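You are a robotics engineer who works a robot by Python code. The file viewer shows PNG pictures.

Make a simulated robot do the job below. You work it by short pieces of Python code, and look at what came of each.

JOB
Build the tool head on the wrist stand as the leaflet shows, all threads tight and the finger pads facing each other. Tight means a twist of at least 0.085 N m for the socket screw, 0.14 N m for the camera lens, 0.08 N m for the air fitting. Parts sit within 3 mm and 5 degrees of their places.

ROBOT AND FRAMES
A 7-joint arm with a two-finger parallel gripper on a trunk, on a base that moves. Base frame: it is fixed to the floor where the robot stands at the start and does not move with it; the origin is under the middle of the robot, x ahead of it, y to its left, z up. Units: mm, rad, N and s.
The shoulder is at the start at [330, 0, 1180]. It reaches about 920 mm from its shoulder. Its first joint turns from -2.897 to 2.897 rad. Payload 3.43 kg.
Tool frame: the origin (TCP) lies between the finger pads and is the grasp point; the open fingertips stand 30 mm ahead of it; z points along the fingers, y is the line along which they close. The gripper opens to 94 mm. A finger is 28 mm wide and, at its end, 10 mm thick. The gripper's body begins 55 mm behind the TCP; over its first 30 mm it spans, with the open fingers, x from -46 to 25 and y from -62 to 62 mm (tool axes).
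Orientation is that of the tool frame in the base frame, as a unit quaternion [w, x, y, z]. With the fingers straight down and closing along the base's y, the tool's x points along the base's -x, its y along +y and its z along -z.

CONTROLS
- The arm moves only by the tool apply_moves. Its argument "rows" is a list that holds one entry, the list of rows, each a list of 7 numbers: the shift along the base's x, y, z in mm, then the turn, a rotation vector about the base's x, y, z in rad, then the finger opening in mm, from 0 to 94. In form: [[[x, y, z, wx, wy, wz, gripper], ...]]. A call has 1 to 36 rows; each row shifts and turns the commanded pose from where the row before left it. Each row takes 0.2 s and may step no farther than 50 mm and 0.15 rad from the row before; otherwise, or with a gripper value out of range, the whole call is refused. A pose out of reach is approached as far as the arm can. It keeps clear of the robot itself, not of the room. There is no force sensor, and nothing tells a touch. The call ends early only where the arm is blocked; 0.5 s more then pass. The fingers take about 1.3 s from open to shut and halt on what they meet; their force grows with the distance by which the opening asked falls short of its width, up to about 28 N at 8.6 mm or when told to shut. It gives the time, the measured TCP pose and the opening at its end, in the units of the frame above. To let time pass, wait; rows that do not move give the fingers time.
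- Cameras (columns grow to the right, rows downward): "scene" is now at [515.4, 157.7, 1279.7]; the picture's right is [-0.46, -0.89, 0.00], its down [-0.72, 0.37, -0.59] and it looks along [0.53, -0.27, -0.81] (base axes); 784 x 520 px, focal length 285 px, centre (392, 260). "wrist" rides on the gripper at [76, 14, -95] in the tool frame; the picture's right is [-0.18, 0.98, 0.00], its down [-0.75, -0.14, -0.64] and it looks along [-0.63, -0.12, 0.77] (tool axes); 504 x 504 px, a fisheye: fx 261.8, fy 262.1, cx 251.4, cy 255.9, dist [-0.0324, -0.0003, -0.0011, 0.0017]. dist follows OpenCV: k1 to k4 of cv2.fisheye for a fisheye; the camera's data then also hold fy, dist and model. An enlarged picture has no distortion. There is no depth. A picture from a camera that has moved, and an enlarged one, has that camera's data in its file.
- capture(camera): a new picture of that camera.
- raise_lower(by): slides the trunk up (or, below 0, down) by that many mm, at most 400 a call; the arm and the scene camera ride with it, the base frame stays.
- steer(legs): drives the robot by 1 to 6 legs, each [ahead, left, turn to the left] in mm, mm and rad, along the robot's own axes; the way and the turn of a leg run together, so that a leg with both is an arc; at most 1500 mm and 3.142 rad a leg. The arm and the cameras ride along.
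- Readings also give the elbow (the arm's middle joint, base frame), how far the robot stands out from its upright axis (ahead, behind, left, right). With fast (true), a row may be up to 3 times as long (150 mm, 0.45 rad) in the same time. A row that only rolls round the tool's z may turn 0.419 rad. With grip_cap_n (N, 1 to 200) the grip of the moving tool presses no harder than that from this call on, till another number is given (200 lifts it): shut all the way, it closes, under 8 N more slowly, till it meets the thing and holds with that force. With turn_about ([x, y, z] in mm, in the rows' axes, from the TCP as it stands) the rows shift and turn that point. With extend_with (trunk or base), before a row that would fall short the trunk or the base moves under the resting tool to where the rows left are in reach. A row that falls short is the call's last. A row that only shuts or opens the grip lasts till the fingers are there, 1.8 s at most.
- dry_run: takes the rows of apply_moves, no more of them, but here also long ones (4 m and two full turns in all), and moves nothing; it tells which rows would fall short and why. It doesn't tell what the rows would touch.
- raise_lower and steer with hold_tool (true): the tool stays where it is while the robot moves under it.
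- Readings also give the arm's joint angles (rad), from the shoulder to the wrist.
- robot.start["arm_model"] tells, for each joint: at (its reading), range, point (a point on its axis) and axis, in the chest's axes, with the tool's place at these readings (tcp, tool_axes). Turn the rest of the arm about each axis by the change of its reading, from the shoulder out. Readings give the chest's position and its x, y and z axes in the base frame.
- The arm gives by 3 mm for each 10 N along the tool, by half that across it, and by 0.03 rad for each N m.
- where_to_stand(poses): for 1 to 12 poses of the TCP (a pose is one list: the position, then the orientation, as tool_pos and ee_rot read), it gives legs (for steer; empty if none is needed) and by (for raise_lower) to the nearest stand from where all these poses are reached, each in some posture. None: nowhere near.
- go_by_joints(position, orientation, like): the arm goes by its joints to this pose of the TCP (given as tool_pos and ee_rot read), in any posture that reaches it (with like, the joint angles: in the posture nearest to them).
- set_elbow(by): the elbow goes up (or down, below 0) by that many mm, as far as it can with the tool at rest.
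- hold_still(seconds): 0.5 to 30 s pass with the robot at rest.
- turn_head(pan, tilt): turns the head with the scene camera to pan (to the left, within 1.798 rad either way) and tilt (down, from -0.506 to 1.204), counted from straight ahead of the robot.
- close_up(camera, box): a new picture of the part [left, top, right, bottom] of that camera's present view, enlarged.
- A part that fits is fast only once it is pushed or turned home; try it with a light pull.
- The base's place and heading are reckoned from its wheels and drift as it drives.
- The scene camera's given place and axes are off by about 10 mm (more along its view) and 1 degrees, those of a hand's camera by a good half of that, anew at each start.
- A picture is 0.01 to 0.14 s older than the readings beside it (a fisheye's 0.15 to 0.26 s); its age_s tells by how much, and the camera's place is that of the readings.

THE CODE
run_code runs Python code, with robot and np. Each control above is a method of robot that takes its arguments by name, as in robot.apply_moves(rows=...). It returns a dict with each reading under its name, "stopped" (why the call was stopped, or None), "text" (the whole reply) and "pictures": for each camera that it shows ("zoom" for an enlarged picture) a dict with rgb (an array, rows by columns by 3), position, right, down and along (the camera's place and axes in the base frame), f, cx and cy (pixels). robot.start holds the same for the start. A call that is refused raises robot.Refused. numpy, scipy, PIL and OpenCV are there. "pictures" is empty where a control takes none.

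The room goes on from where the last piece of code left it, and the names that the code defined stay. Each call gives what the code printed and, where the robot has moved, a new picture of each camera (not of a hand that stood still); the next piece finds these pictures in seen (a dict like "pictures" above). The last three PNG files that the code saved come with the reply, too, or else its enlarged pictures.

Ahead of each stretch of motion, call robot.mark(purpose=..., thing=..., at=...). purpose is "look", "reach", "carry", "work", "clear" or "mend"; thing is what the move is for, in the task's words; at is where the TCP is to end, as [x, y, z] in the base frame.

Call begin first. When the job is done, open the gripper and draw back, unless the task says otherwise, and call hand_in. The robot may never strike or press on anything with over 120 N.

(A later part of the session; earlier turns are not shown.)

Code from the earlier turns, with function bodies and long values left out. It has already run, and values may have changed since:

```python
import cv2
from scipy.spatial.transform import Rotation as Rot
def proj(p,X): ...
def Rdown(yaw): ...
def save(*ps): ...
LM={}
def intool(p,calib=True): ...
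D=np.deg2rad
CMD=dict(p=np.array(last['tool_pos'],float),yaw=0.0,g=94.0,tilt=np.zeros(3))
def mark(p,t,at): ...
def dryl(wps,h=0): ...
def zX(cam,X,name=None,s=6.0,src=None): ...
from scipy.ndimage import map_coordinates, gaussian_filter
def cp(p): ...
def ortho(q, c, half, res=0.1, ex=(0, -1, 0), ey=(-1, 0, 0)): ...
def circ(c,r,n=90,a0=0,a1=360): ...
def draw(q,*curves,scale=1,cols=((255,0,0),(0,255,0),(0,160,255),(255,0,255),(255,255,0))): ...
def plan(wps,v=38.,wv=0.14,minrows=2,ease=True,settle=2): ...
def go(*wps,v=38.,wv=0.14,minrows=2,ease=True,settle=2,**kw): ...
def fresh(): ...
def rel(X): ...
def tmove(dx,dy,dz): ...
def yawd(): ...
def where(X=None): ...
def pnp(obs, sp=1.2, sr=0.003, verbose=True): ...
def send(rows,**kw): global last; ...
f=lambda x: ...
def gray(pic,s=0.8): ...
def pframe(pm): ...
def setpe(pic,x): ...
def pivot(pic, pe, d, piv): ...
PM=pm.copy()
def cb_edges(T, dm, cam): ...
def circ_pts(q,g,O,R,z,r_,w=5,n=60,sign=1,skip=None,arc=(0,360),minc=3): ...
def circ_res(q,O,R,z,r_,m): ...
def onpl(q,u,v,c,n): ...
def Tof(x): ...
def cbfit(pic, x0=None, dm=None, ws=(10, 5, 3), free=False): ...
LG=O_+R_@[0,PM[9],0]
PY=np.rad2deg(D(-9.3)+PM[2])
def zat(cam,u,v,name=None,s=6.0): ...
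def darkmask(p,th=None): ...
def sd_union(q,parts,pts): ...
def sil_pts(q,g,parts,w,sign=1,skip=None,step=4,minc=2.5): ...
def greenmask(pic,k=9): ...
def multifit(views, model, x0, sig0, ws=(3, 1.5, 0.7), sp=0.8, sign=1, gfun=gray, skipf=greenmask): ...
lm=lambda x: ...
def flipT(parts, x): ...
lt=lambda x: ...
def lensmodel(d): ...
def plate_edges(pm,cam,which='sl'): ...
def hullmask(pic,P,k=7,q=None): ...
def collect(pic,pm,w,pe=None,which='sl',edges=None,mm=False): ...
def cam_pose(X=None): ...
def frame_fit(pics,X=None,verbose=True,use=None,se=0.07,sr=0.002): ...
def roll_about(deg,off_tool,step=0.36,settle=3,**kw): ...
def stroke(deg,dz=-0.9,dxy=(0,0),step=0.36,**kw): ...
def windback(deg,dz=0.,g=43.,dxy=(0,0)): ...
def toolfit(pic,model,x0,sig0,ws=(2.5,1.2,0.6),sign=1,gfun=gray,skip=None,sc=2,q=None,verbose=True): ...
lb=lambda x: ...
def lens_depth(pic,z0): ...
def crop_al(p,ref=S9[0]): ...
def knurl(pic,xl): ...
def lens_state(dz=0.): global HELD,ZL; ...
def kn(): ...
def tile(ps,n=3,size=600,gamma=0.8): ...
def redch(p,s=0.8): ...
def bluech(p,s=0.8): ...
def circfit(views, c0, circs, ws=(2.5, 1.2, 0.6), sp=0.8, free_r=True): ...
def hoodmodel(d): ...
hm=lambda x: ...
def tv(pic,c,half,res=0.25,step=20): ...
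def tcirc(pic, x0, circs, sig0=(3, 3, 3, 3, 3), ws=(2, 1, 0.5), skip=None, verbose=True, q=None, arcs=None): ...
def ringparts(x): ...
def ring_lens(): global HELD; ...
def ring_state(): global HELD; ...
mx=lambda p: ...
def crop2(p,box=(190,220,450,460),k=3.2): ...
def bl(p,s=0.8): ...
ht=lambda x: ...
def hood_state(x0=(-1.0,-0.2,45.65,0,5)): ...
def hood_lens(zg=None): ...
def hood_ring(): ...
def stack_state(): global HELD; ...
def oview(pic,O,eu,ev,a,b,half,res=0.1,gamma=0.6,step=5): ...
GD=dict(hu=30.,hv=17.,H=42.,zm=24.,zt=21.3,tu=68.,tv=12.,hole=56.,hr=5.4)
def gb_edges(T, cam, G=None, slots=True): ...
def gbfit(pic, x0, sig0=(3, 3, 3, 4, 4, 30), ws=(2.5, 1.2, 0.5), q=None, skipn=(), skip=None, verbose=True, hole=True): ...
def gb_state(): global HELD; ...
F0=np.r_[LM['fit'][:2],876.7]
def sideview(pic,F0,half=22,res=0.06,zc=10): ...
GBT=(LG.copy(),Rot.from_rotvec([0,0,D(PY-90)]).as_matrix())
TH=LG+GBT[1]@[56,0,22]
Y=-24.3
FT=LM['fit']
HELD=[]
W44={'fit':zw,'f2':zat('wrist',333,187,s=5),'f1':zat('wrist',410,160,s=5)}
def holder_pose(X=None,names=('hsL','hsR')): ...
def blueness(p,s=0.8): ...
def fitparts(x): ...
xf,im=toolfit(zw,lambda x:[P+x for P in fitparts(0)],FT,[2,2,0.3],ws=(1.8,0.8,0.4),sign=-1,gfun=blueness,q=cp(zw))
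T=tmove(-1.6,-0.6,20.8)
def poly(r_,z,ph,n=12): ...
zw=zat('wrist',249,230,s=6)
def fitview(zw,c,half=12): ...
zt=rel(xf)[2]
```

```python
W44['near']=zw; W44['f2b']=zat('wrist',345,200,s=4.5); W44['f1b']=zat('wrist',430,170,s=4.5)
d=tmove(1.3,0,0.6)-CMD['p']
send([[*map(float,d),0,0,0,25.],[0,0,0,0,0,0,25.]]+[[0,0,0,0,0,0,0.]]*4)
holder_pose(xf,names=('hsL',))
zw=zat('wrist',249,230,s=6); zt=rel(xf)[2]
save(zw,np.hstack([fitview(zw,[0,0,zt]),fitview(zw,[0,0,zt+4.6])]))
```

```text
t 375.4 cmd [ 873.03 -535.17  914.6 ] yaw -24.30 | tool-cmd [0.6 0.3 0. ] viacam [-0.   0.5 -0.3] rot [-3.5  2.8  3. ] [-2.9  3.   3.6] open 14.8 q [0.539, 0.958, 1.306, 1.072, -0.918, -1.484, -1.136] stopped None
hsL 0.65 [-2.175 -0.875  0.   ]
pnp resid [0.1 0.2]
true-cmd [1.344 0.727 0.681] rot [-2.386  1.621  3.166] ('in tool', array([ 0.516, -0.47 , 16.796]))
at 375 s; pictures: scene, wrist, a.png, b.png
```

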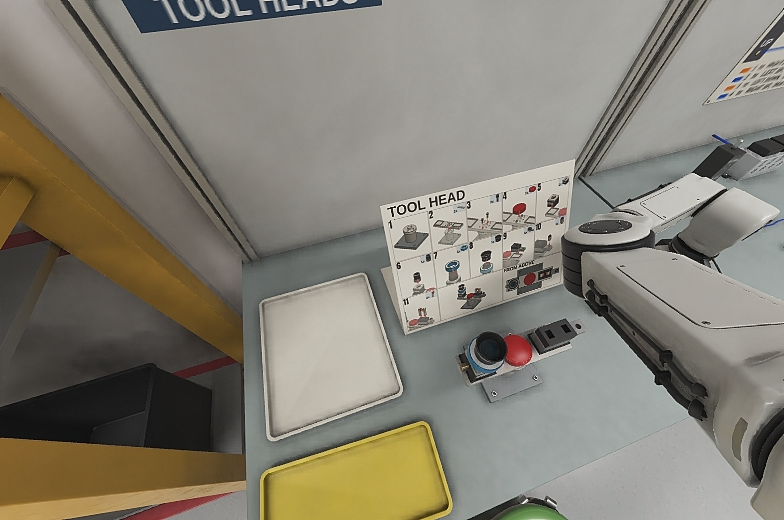

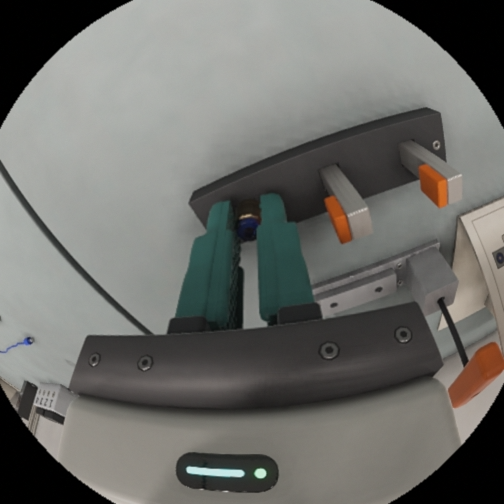

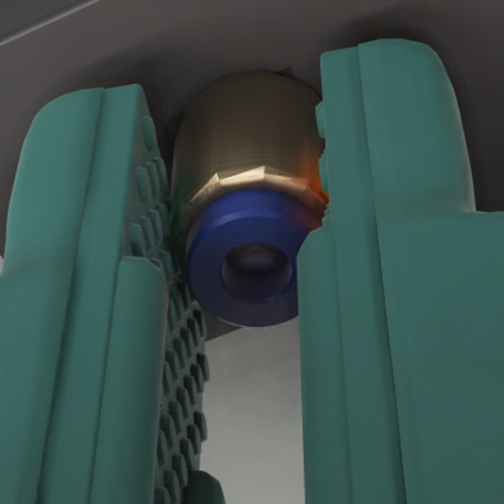

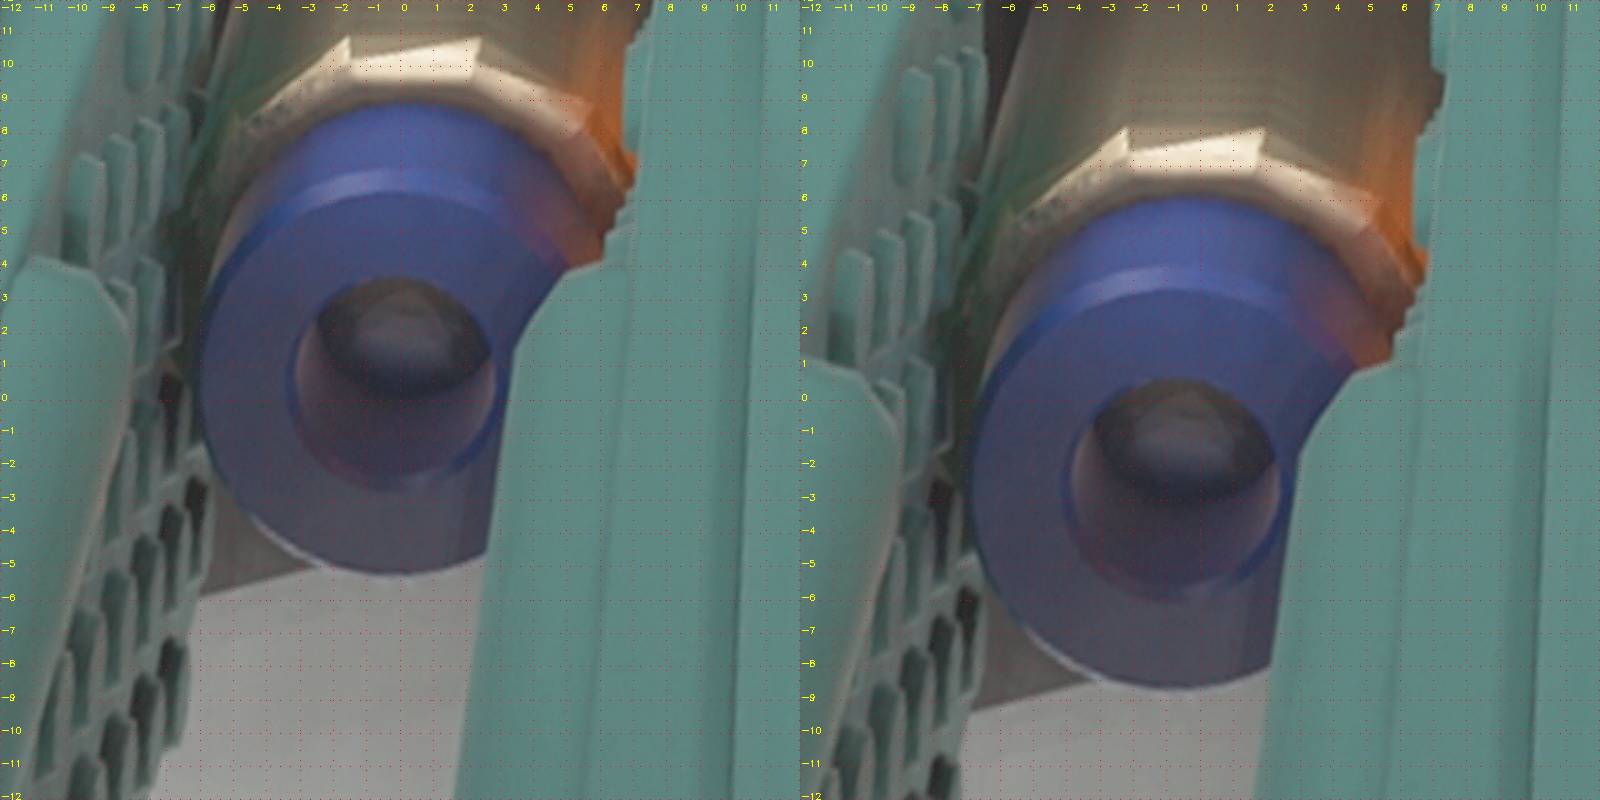

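```python
fresh(); where()
save(seen['scene'],seen['wrist'])
```

```text
true-cmd [1.344 0.727 0.681] rot [-2.386  1.621  3.166]
at 375 s; pictures: a.png, b.png
```

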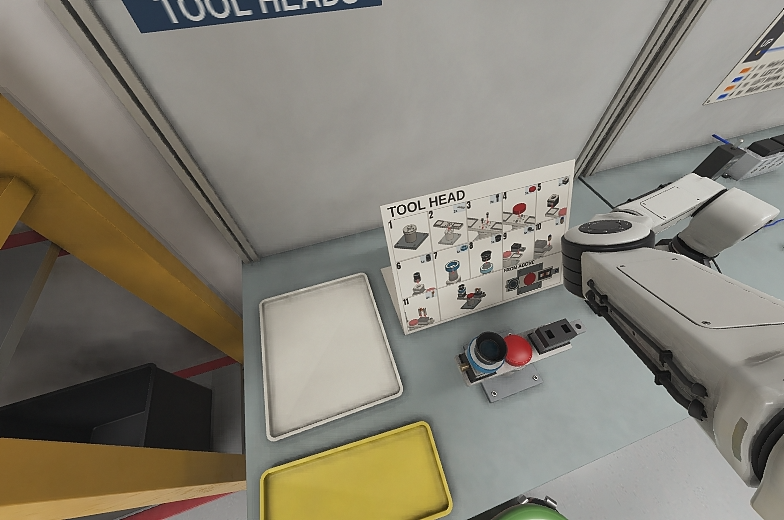

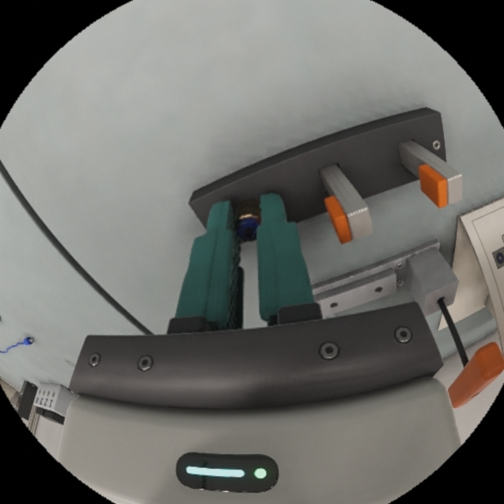

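```python
z1=zat('scene',545,255,s=6); z2=zat('scene',445,300,s=6); z3=zat('wrist',248,222,s=6)
save(z1,z2,z3)
```

```text
at 375 s; pictures: a.png, b.png, c.png
```

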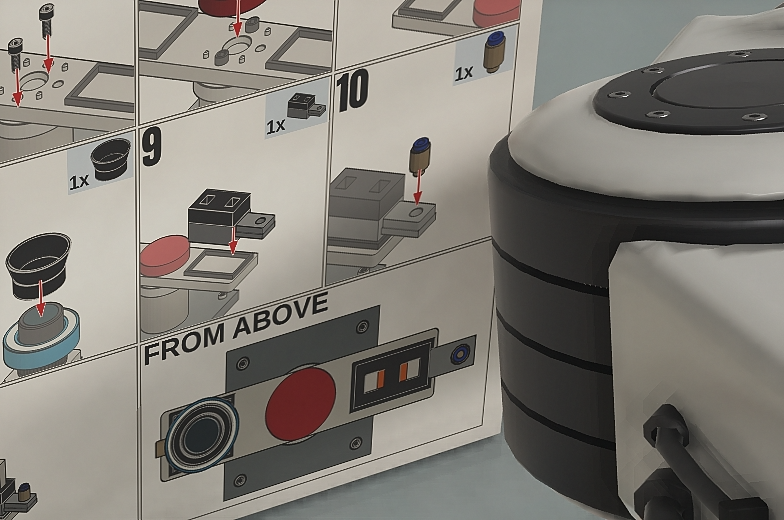

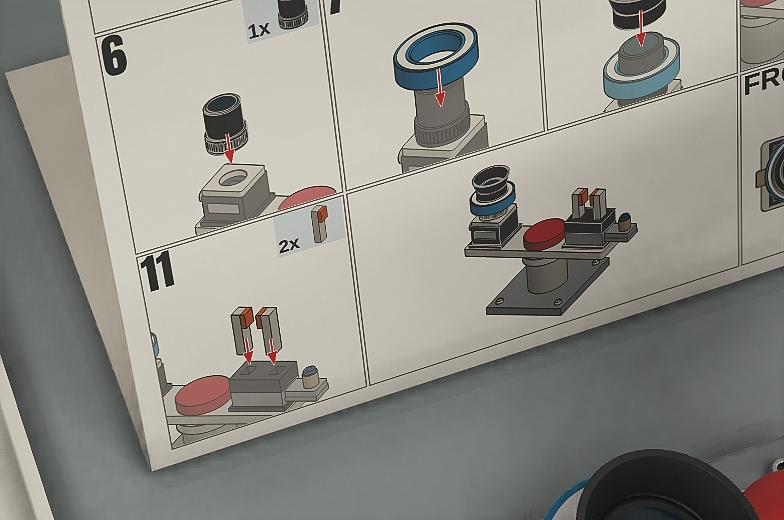

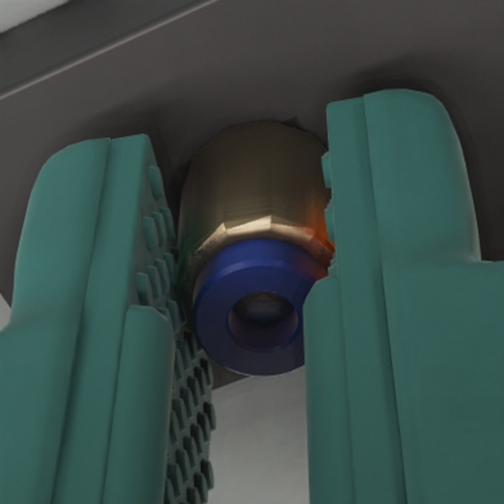

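```python
TH=np.array([866.8,-259.2,969.2])
p0=CMD['p'].copy(); y0=yawd()
print(dryl([(p0[0],p0[1],940,y0),(871,-480,1005,-10),(868,-330,1030,30),(865.95,-259.35,1024,45)]))
rows=plan([(p0[0],p0[1],940,y0,0),(871,-480,1005,-10,0),(868,-330,1030,30,0),(865.95,-259.35,1024,45,0)],v=32,settle=5)
print(len(rows)); print(np.round(np.cumsum(np.array(rows)[:,:6],0)[:8],2))
```

```text
(4, 'every row is in reach')
18
[[  0.     0.    10.8    0.     0.     0.  ]
 [ -0.05   1.15  33.85   0.     0.     0.01]
 [ -0.65  16.18  60.53   0.     0.     0.07]
 [ -1.5   38.82  81.38   0.     0.     0.18]
 [ -2.32  66.55  94.33   0.     0.     0.3 ]
 [ -2.92  94.7  102.15   0.     0.     0.44]
 [ -3.43 122.56 107.89   0.     0.     0.57]
 [ -3.92 150.92 112.06   0.     0.     0.71]]
at 375 s; pictures: scene, wrist
```

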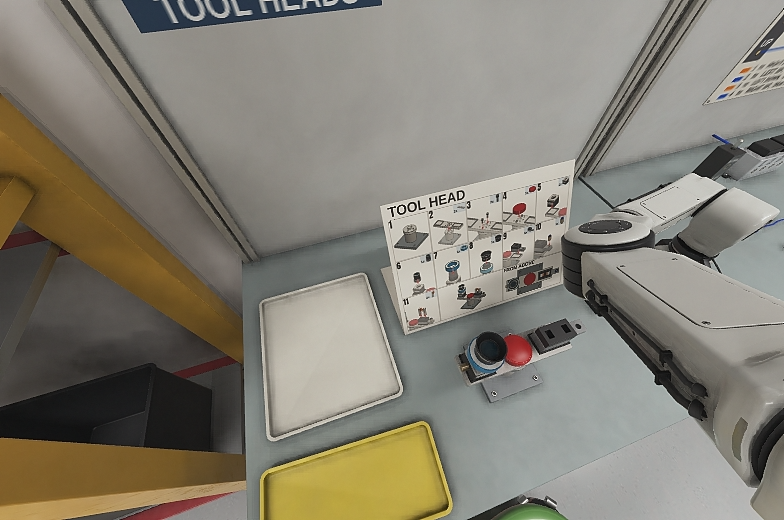

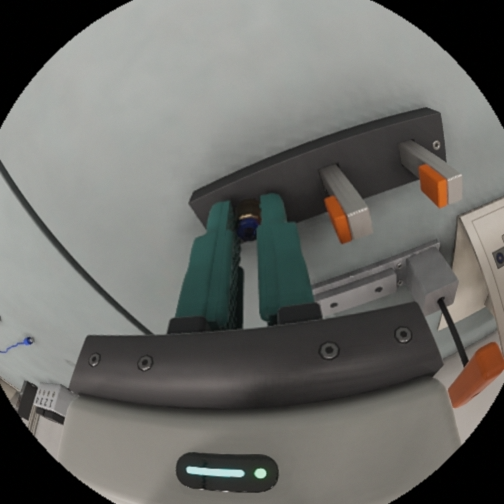

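```python
mark('carry','air fitting',(866.8,-259.2,1013))
pre=[[0,0,2.,0,0,0,0.],[0,0,5.,0,0,0,0.]]
CMD['p']=p0+[0,0,7]
rows=pre+plan([(p0[0],p0[1],945,y0,0),(871,-480,1005,-10,0),(868,-330,1030,30,0),(865.95,-259.35,1024,45,0)],v=32,settle=6)
CMD['p']=p0.copy()
send(rows); where(TH)
zw=zat('wrist',248,215,s=4); zs=zX('scene',TH+[0,0,15],s=6)
save(zw,zs,seen['wrist'])
```

```text
t 379.7 cmd [ 865.95 -259.35 1024.  ] yaw 45.00 | tool-cmd [ 0.9  1.2 -0.7] viacam [ 2.5 -0.1 -0.5] rot [-1.1 -2.6  3.1] [-0.4 -5.6  2.7] open 14.8 q [-0.342, 1.035, 1.688, 2.154, -1.052, -1.77, -2.578] stopped None
true-cmd [ 2.541 -0.118 -0.462] rot [-0.423 -5.574  2.7  ] ('in tool', array([ 1.2  ,  1.619, 54.328]))
at 380 s; pictures: scene, wrist, a.png, b.png, c.png
```

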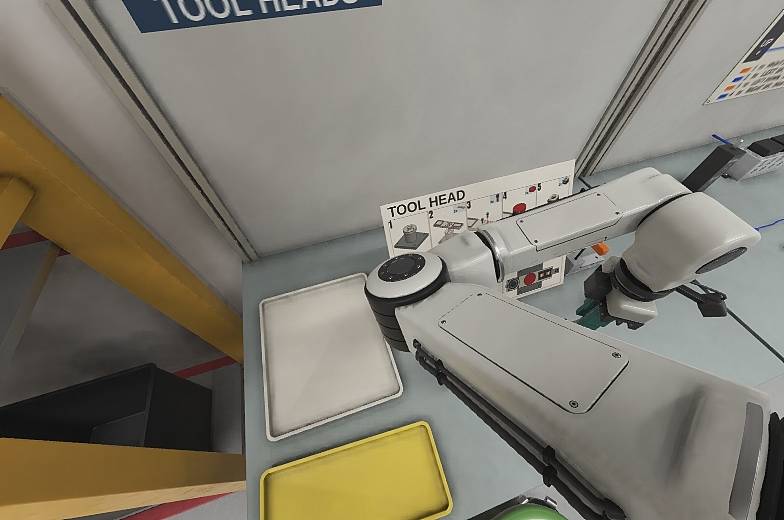

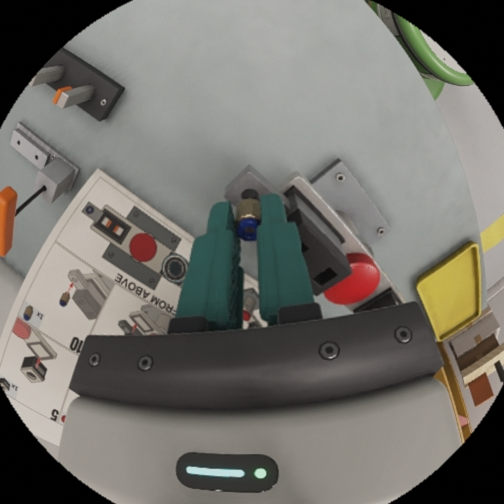

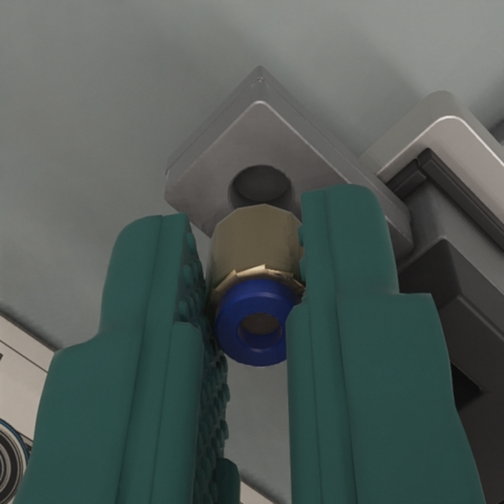

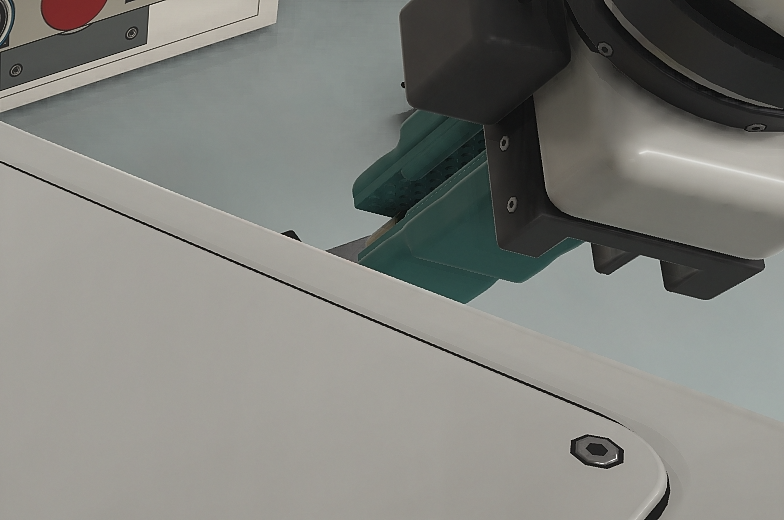

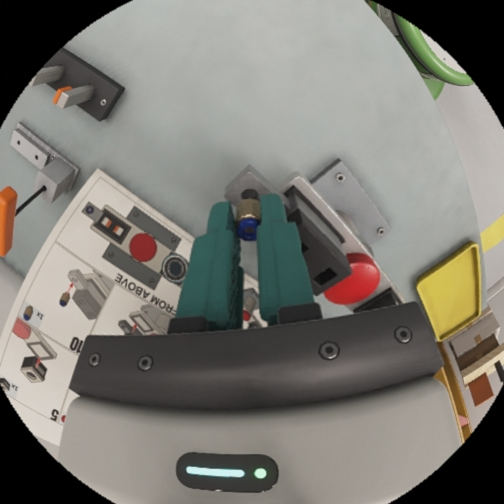

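```python
print(GD); print(HELD if len(str(HELD))<300 else len(HELD))
z6=zat('wrist',249,205,s=6)
a=fitview(z6,[0,0,54.3],14); b=fitview(z6,[0,0,38.4],14); c=fitview(z6,[0,0,16.8],14)
save(a,b,c)
```

```text
{'hu': 30.0, 'hv': 17.0, 'H': 42.0, 'zm': 24.0, 'zt': 22.0, 'tu': 68.0, 'tv': 12.0, 'hole': 56.0, 'hr': 5.4}
[]
at 380 s; pictures: a.png, b.png, c.png
```

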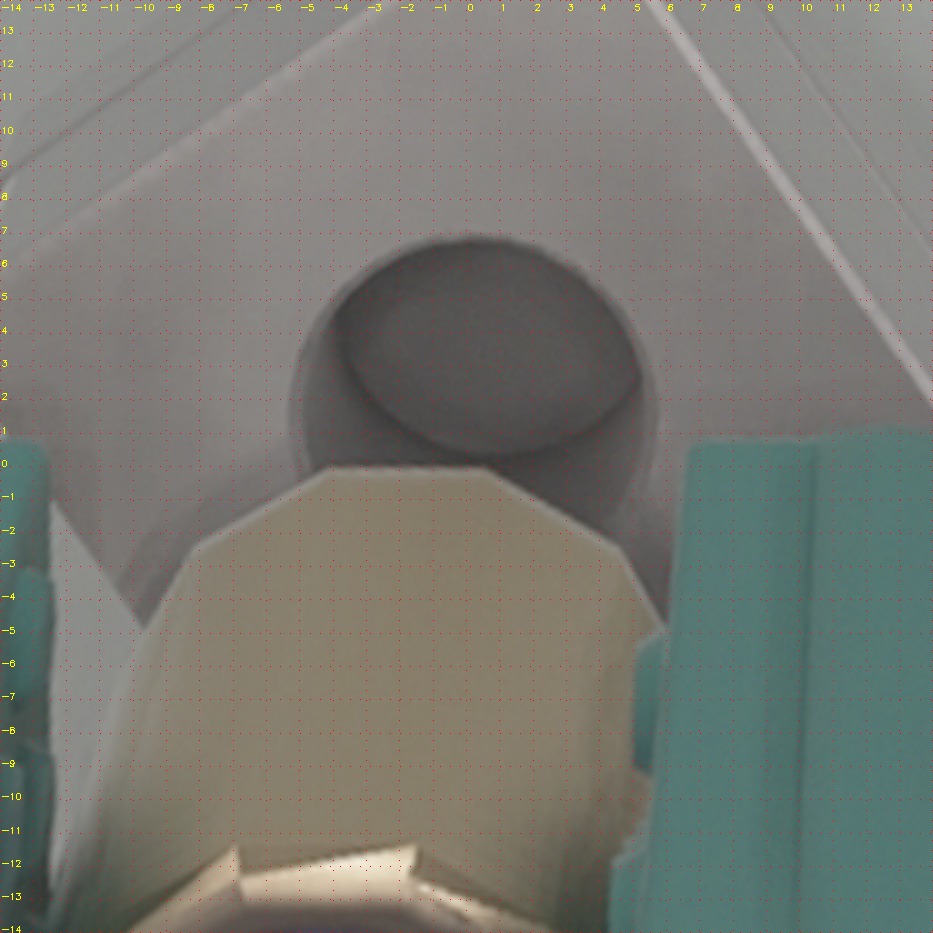

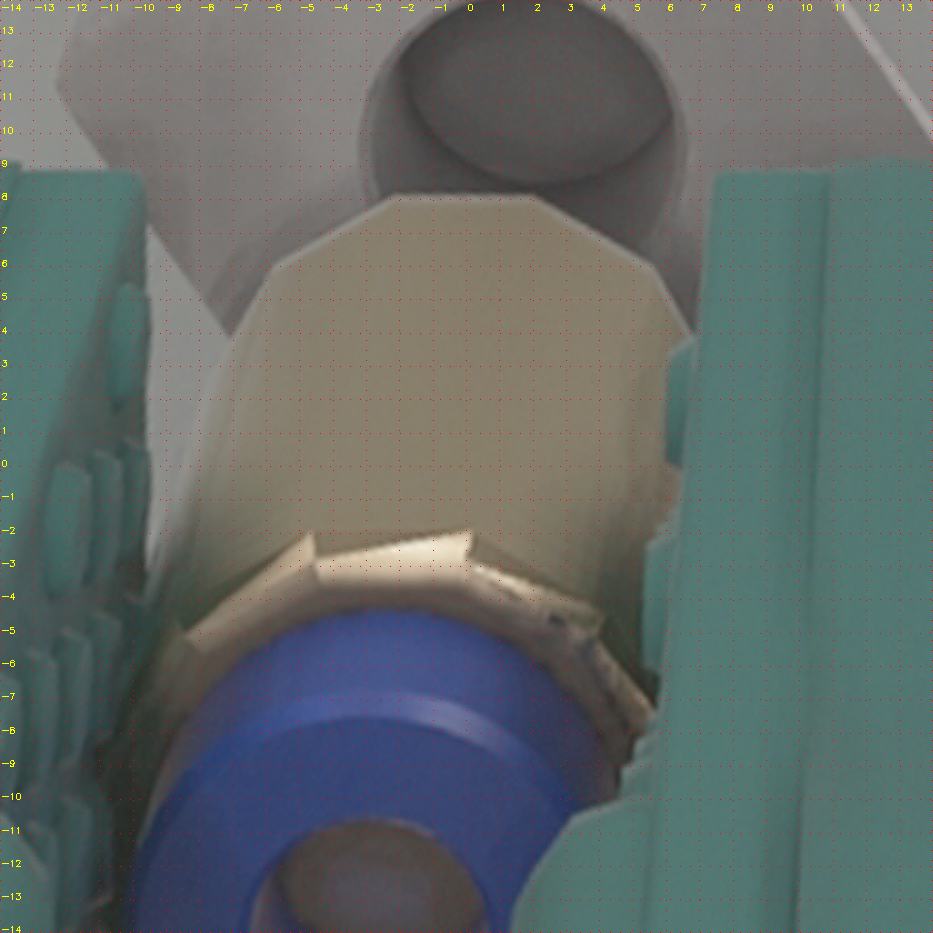

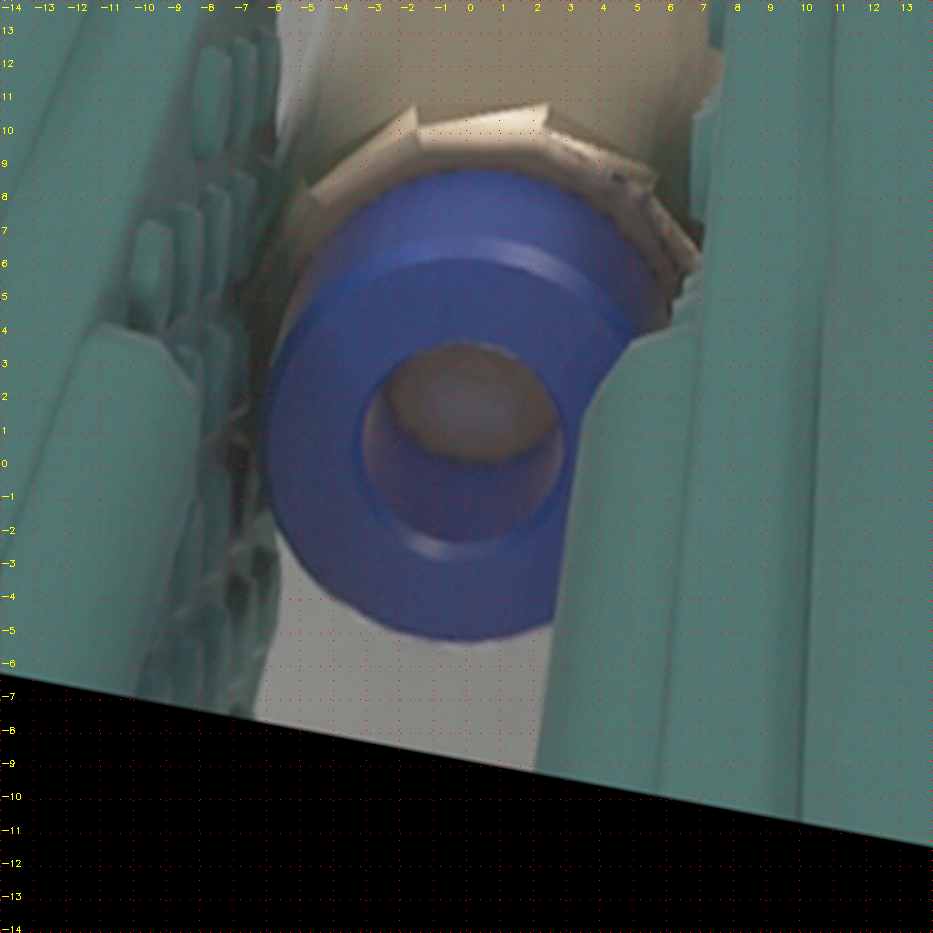

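```python
def fitting_hull(x=(0.45,-0.13,16.8)):
    return np.vstack([circ([x[0],x[1],x[2]],6.3,24),circ([x[0],x[1],20.7],8.3,24),circ([x[0],x[1],38.4],8.3,24)])
HELD=[fitting_hull()]
z2=zat('wrist',300,225,s=2.5)
ims=frame_fit([(z2,'l',None)],X=TH)
save(*ims)
```

```text
[('l', 1, 30, 0.14), ('l', 5, 30, -0.08), ('l', 7, 6, 0.02)]
true-cmd [ 1.596  1.102 -0.66 ] rot [ 0.003 -5.297  3.072] ('in tool', array([ 1.404,  0.061, 54.135]))
at 380 s; pictures: a.png
```

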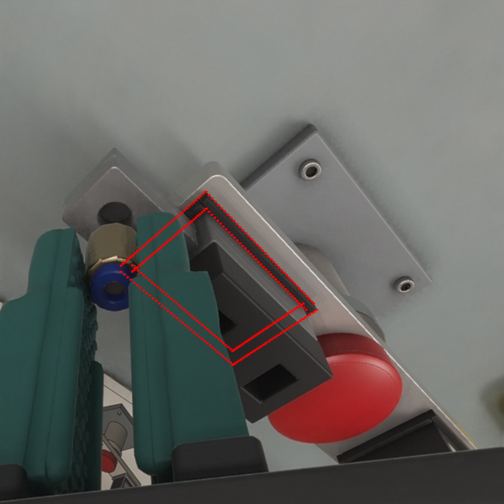

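```python
z3=zat('wrist',290,225,s=3)
sk=greenmask(z3,11)|hullmask(intool(z3),HELD[0]) if False else None
x,im=gbfit(z3,[*LG,0,0,D(-99.57)*1000],sig0=(2,2,2,3,3,8),ws=(1.2,0.6),q=cp(z3))
Rb=Rot.from_rotvec(x[3:6]/1000).as_matrix(); h=x[:3]+Rb@[56,0,22]; print(h,rel(h))
save(im)
```

```text
body [  876.633  -203.868   946.148     2.921    -2.814 -1742.854] [('top2', 30, -0.03), ('mid3', 30, -0.08), ('bot3', 20, -0.16), ('ver3', 17, -0.48), ('tabE', 23, 0.06), ('tab-1', 30, 0.07), ('hole', 20, -0.17)]
[ 866.967 -259.036  968.127] [ 1.174  0.063 55.209]
at 380 s; pictures: a.png
```

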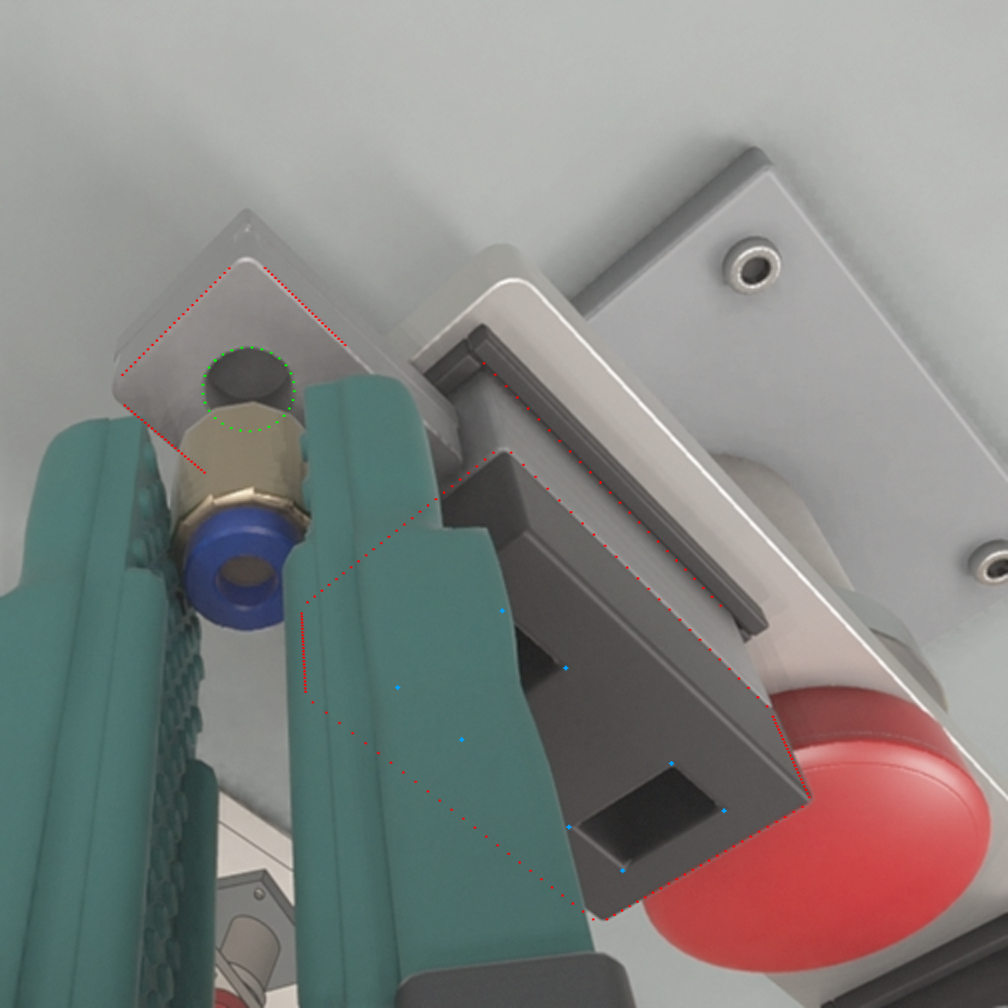

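```python
t=tmove(0.75,0.25,7.8)
go((*t,45,0),v=4,settle=4); where(TH)
z6=zat('wrist',249,205,s=6)
save(fitview(z6,[0,0,46.6],16),zat('wrist',249,205,s=4))
```

```text
t 381.0 cmd [ 865.24 -259.7  1016.2 ] yaw 45.00 | tool-cmd [ 1.2  1.9 -0.5] viacam [1.9 1.2 0.5] rot [-1.1 -2.6  3.1] [-0.5 -5.1  5.1] open 14.8 q [-0.347, 1.025, 1.703, 2.147, -1.035, -1.759, -2.573] stopped None
true-cmd [1.897 1.181 0.503] rot [-0.48  -5.068  5.059] ('in tool', array([ 0.874, -0.048, 47.501]))
at 381 s; pictures: scene, wrist, a.png, b.png
```

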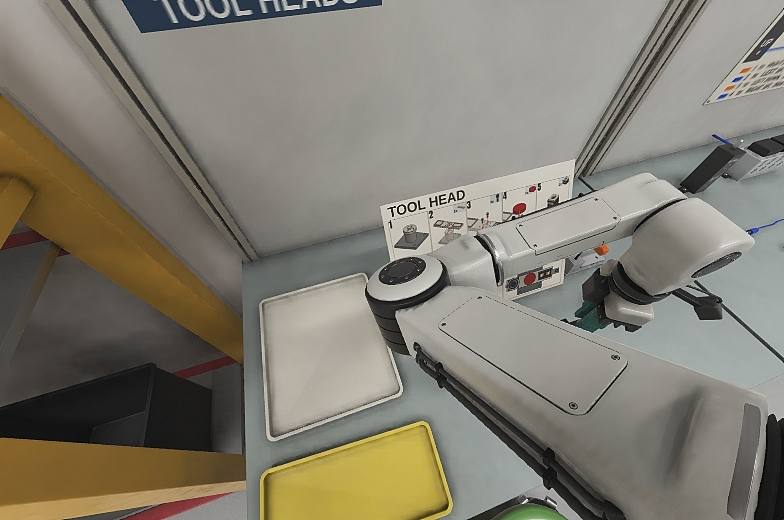

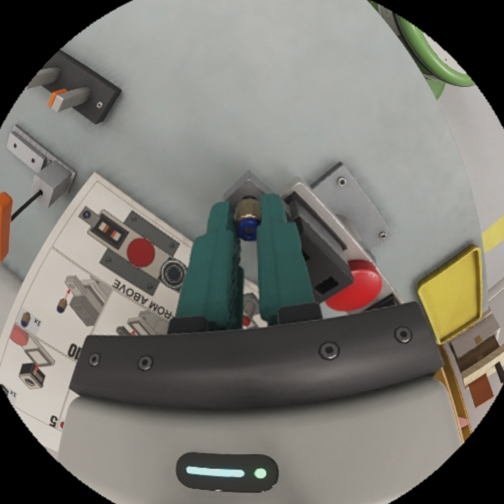

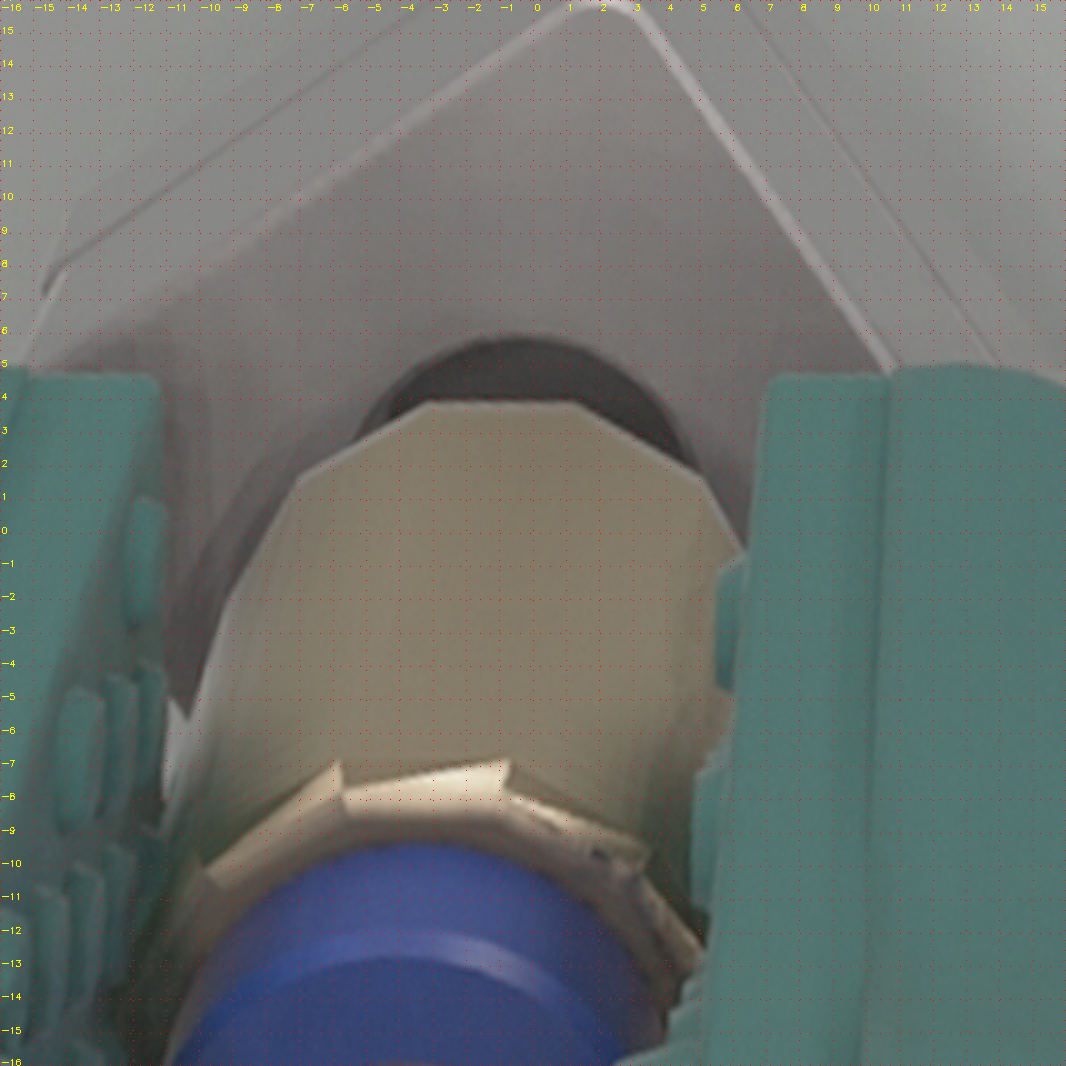

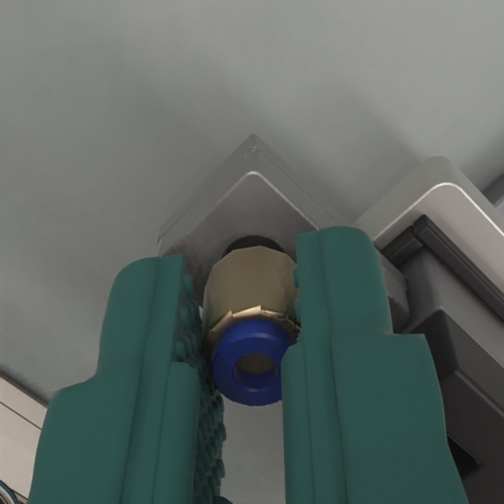

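```python
t=tmove(-0.05,-0.1,4.4)
go((*t,45,0),v=2,settle=3); where(TH)
z6=zat('wrist',249,205,s=6)
def tabfit(z,zt,ws=(1.2,0.6),v=True):
    # tab top in the tool frame from its edges
    th=D(yawd()+99.57); Rz=Rot.from_rotvec([0,0,th]).as_matrix()@np.diag([-1.,1,-1]); O=np.array([0.3,-0.1,zt])-Rz@[56,0,22]
    x,im=gbfit(z,[*O,0,0,th*1000],sig0=(2,2,2,3,3,8),ws=ws,hole=False,verbose=v,skip=greenmask(z,11)|hullmask(z,HELD))
    R=Rot.from_rotvec(x[3:6]/1000).as_matrix()@np.diag([-1.,1,-1]); h=x[:3]+R@[56,0,22]; print('hole in tool',h); return h,im
z3=zat('wrist',290,225,s=3)
h,im=tabfit(z3,42.8)
save(fitview(z6,[0,0,42.6],18),im)
```

```text
t 382.7 cmd [ 865.35 -259.74 1011.8 ] yaw 45.00 | tool-cmd [0.6 1.1 1.3] viacam [0.5 0.9 1.1] rot [ 1.2 -8.2  5. ] [ 0.5 -9.   4.2] open 14.8 q [-0.344, 1.019, 1.71, 2.143, -1.025, -1.758, -2.574] stopped None
true-cmd [0.501 0.857 1.101] rot [ 0.506 -9.026  4.231] ('in tool', array([-0.149, -0.635, 43.708]))
body [ -48.851   32.488   68.366   -1.083   -3.132 2530.132] [('top2', 30, -0.05), ('mid3', 30, -0.07), ('bot3', 20, -0.18), ('ver3', 20, -0.29), ('tab-1', 7, 0.15)]
hole in tool [-2.965  0.385 46.37 ]
at 383 s; pictures: scene, wrist, a.png, b.png
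```

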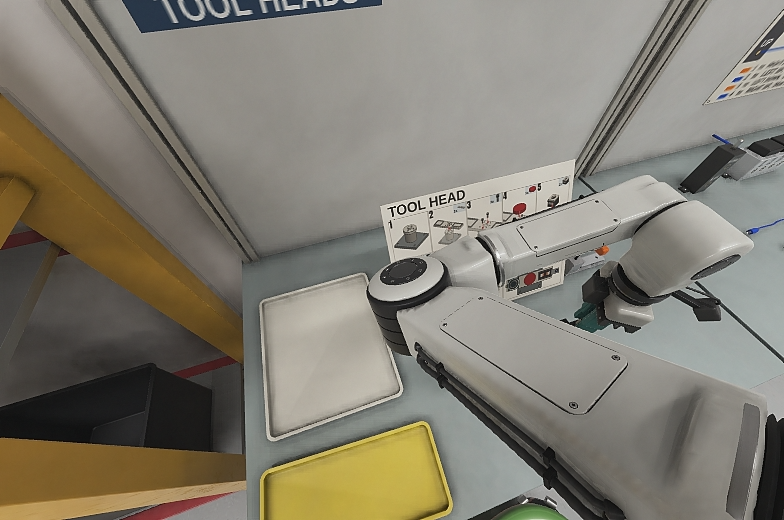

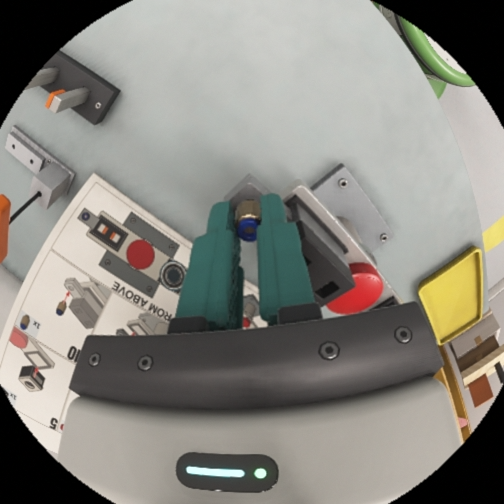

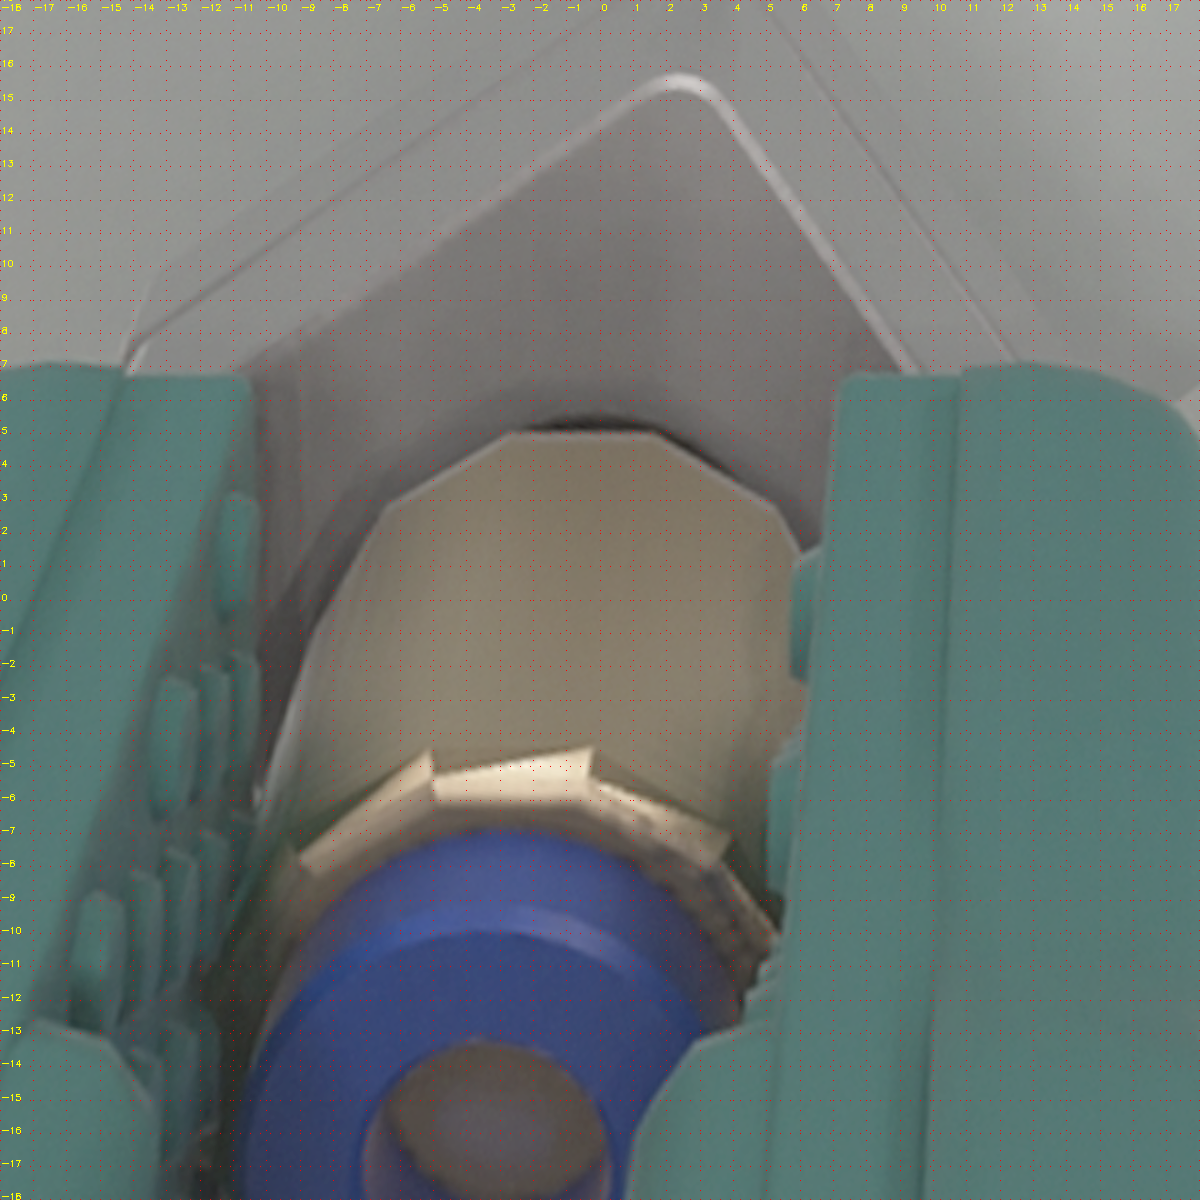

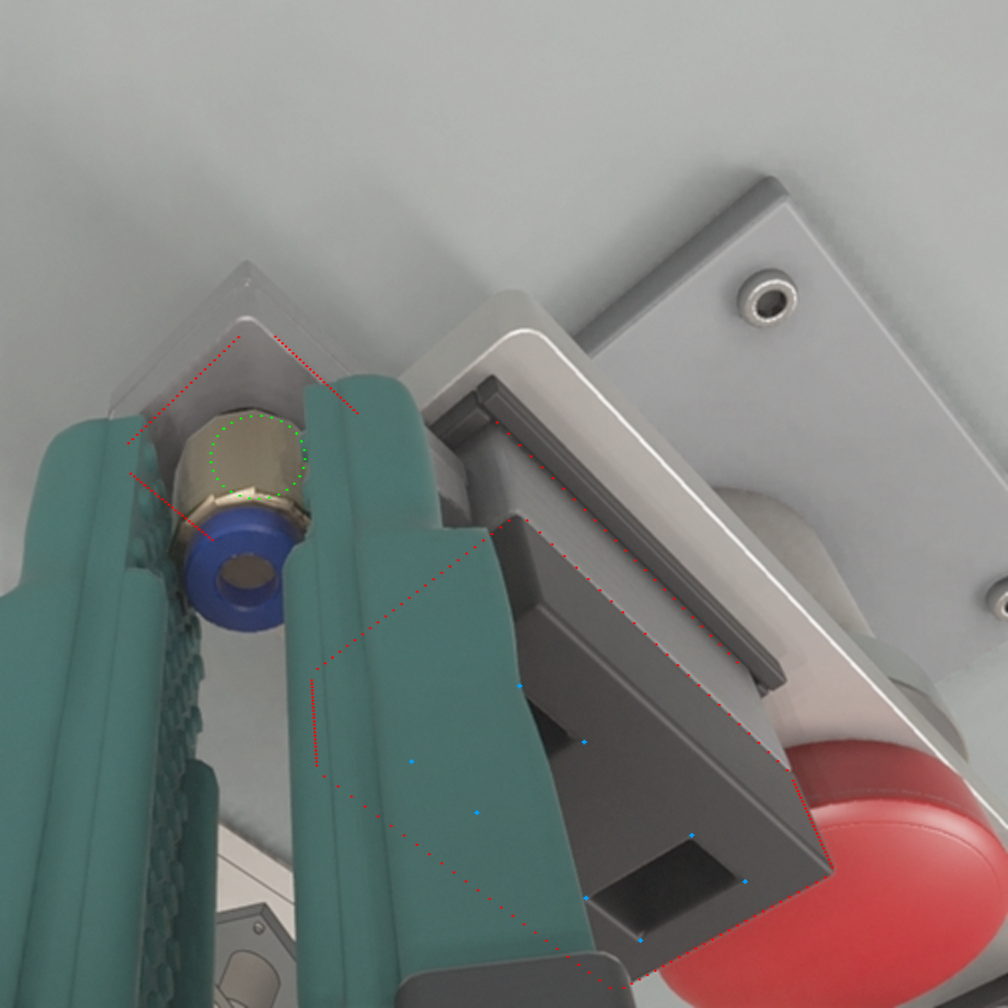

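```python
z6=zat('wrist',249,215,s=6)
save(fitview(z6,[0,0,16.8],12),fitview(z6,[0,0,38.4],12))
z2=zat('wrist',300,225,s=2.5)
ims=frame_fit([(z2,'l',None)],X=TH)
```

```text
[('l', 1, 30, 0.14), ('l', 5, 30, -0.08), ('l', 7, 5, 0.01)]
true-cmd [0.59  0.544 0.571] rot [ 0.241 -9.129  4.098] ('in tool', array([-0.317, -0.343, 43.177]))
at 383 s; pictures: a.png, b.png
```

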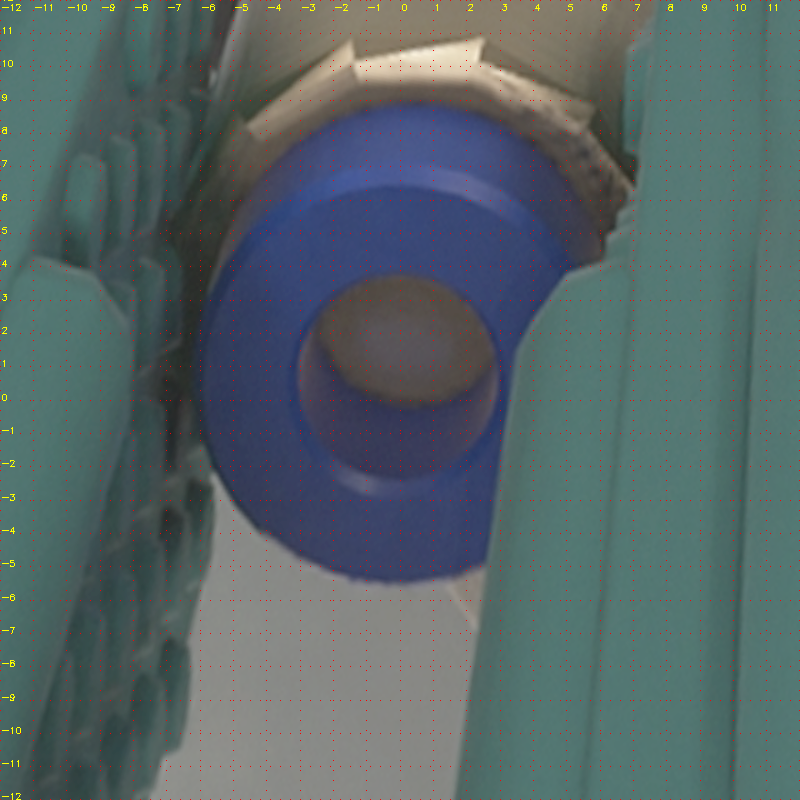

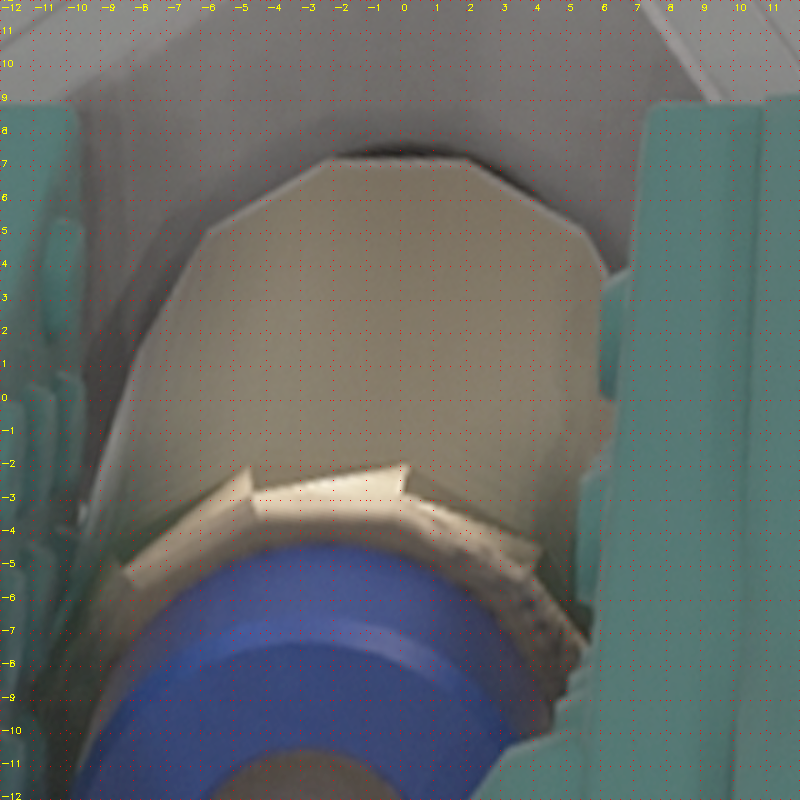

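```python
t=tmove(-0.85,-0.15,0.7)
go((*t,45,0),v=2,settle=3,grip_cap_n=18); where(TH)
z6=zat('wrist',249,215,s=6)
save(fitview(z6,[0,0,16.8],12),fitview(z6,[0,0,38.4],20))
z2=zat('wrist',300,225,s=2.5)
ims=frame_fit([(z2,'l',None)],X=TH)
```

```text
t 383.8 cmd [ 866.06 -259.24 1011.1 ] yaw 45.00 | tool-cmd [0.4 0.8 1. ] viacam [1.  0.6 1.5] rot [-6.3 -0.4  5. ] [-5.  -1.2  4.7] open 14.6 q [-0.354, 1.018, 1.71, 2.14, -1.03, -1.749, -2.566] stopped None
true-cmd [1.031 0.563 1.454] rot [-5.026 -1.154  4.676] ('in tool', array([ 0.452,  0.027, 43.356]))
[('l', 1, 30, 0.15), ('l', 5, 30, -0.08), ('l', 7, 5, 0.01)]
true-cmd [0.517 0.447 0.778] rot [-5.272 -1.006  4.802] ('in tool', array([-0.003, -0.256, 42.68 ]))
at 384 s; pictures: scene, wrist, a.png, b.png
```

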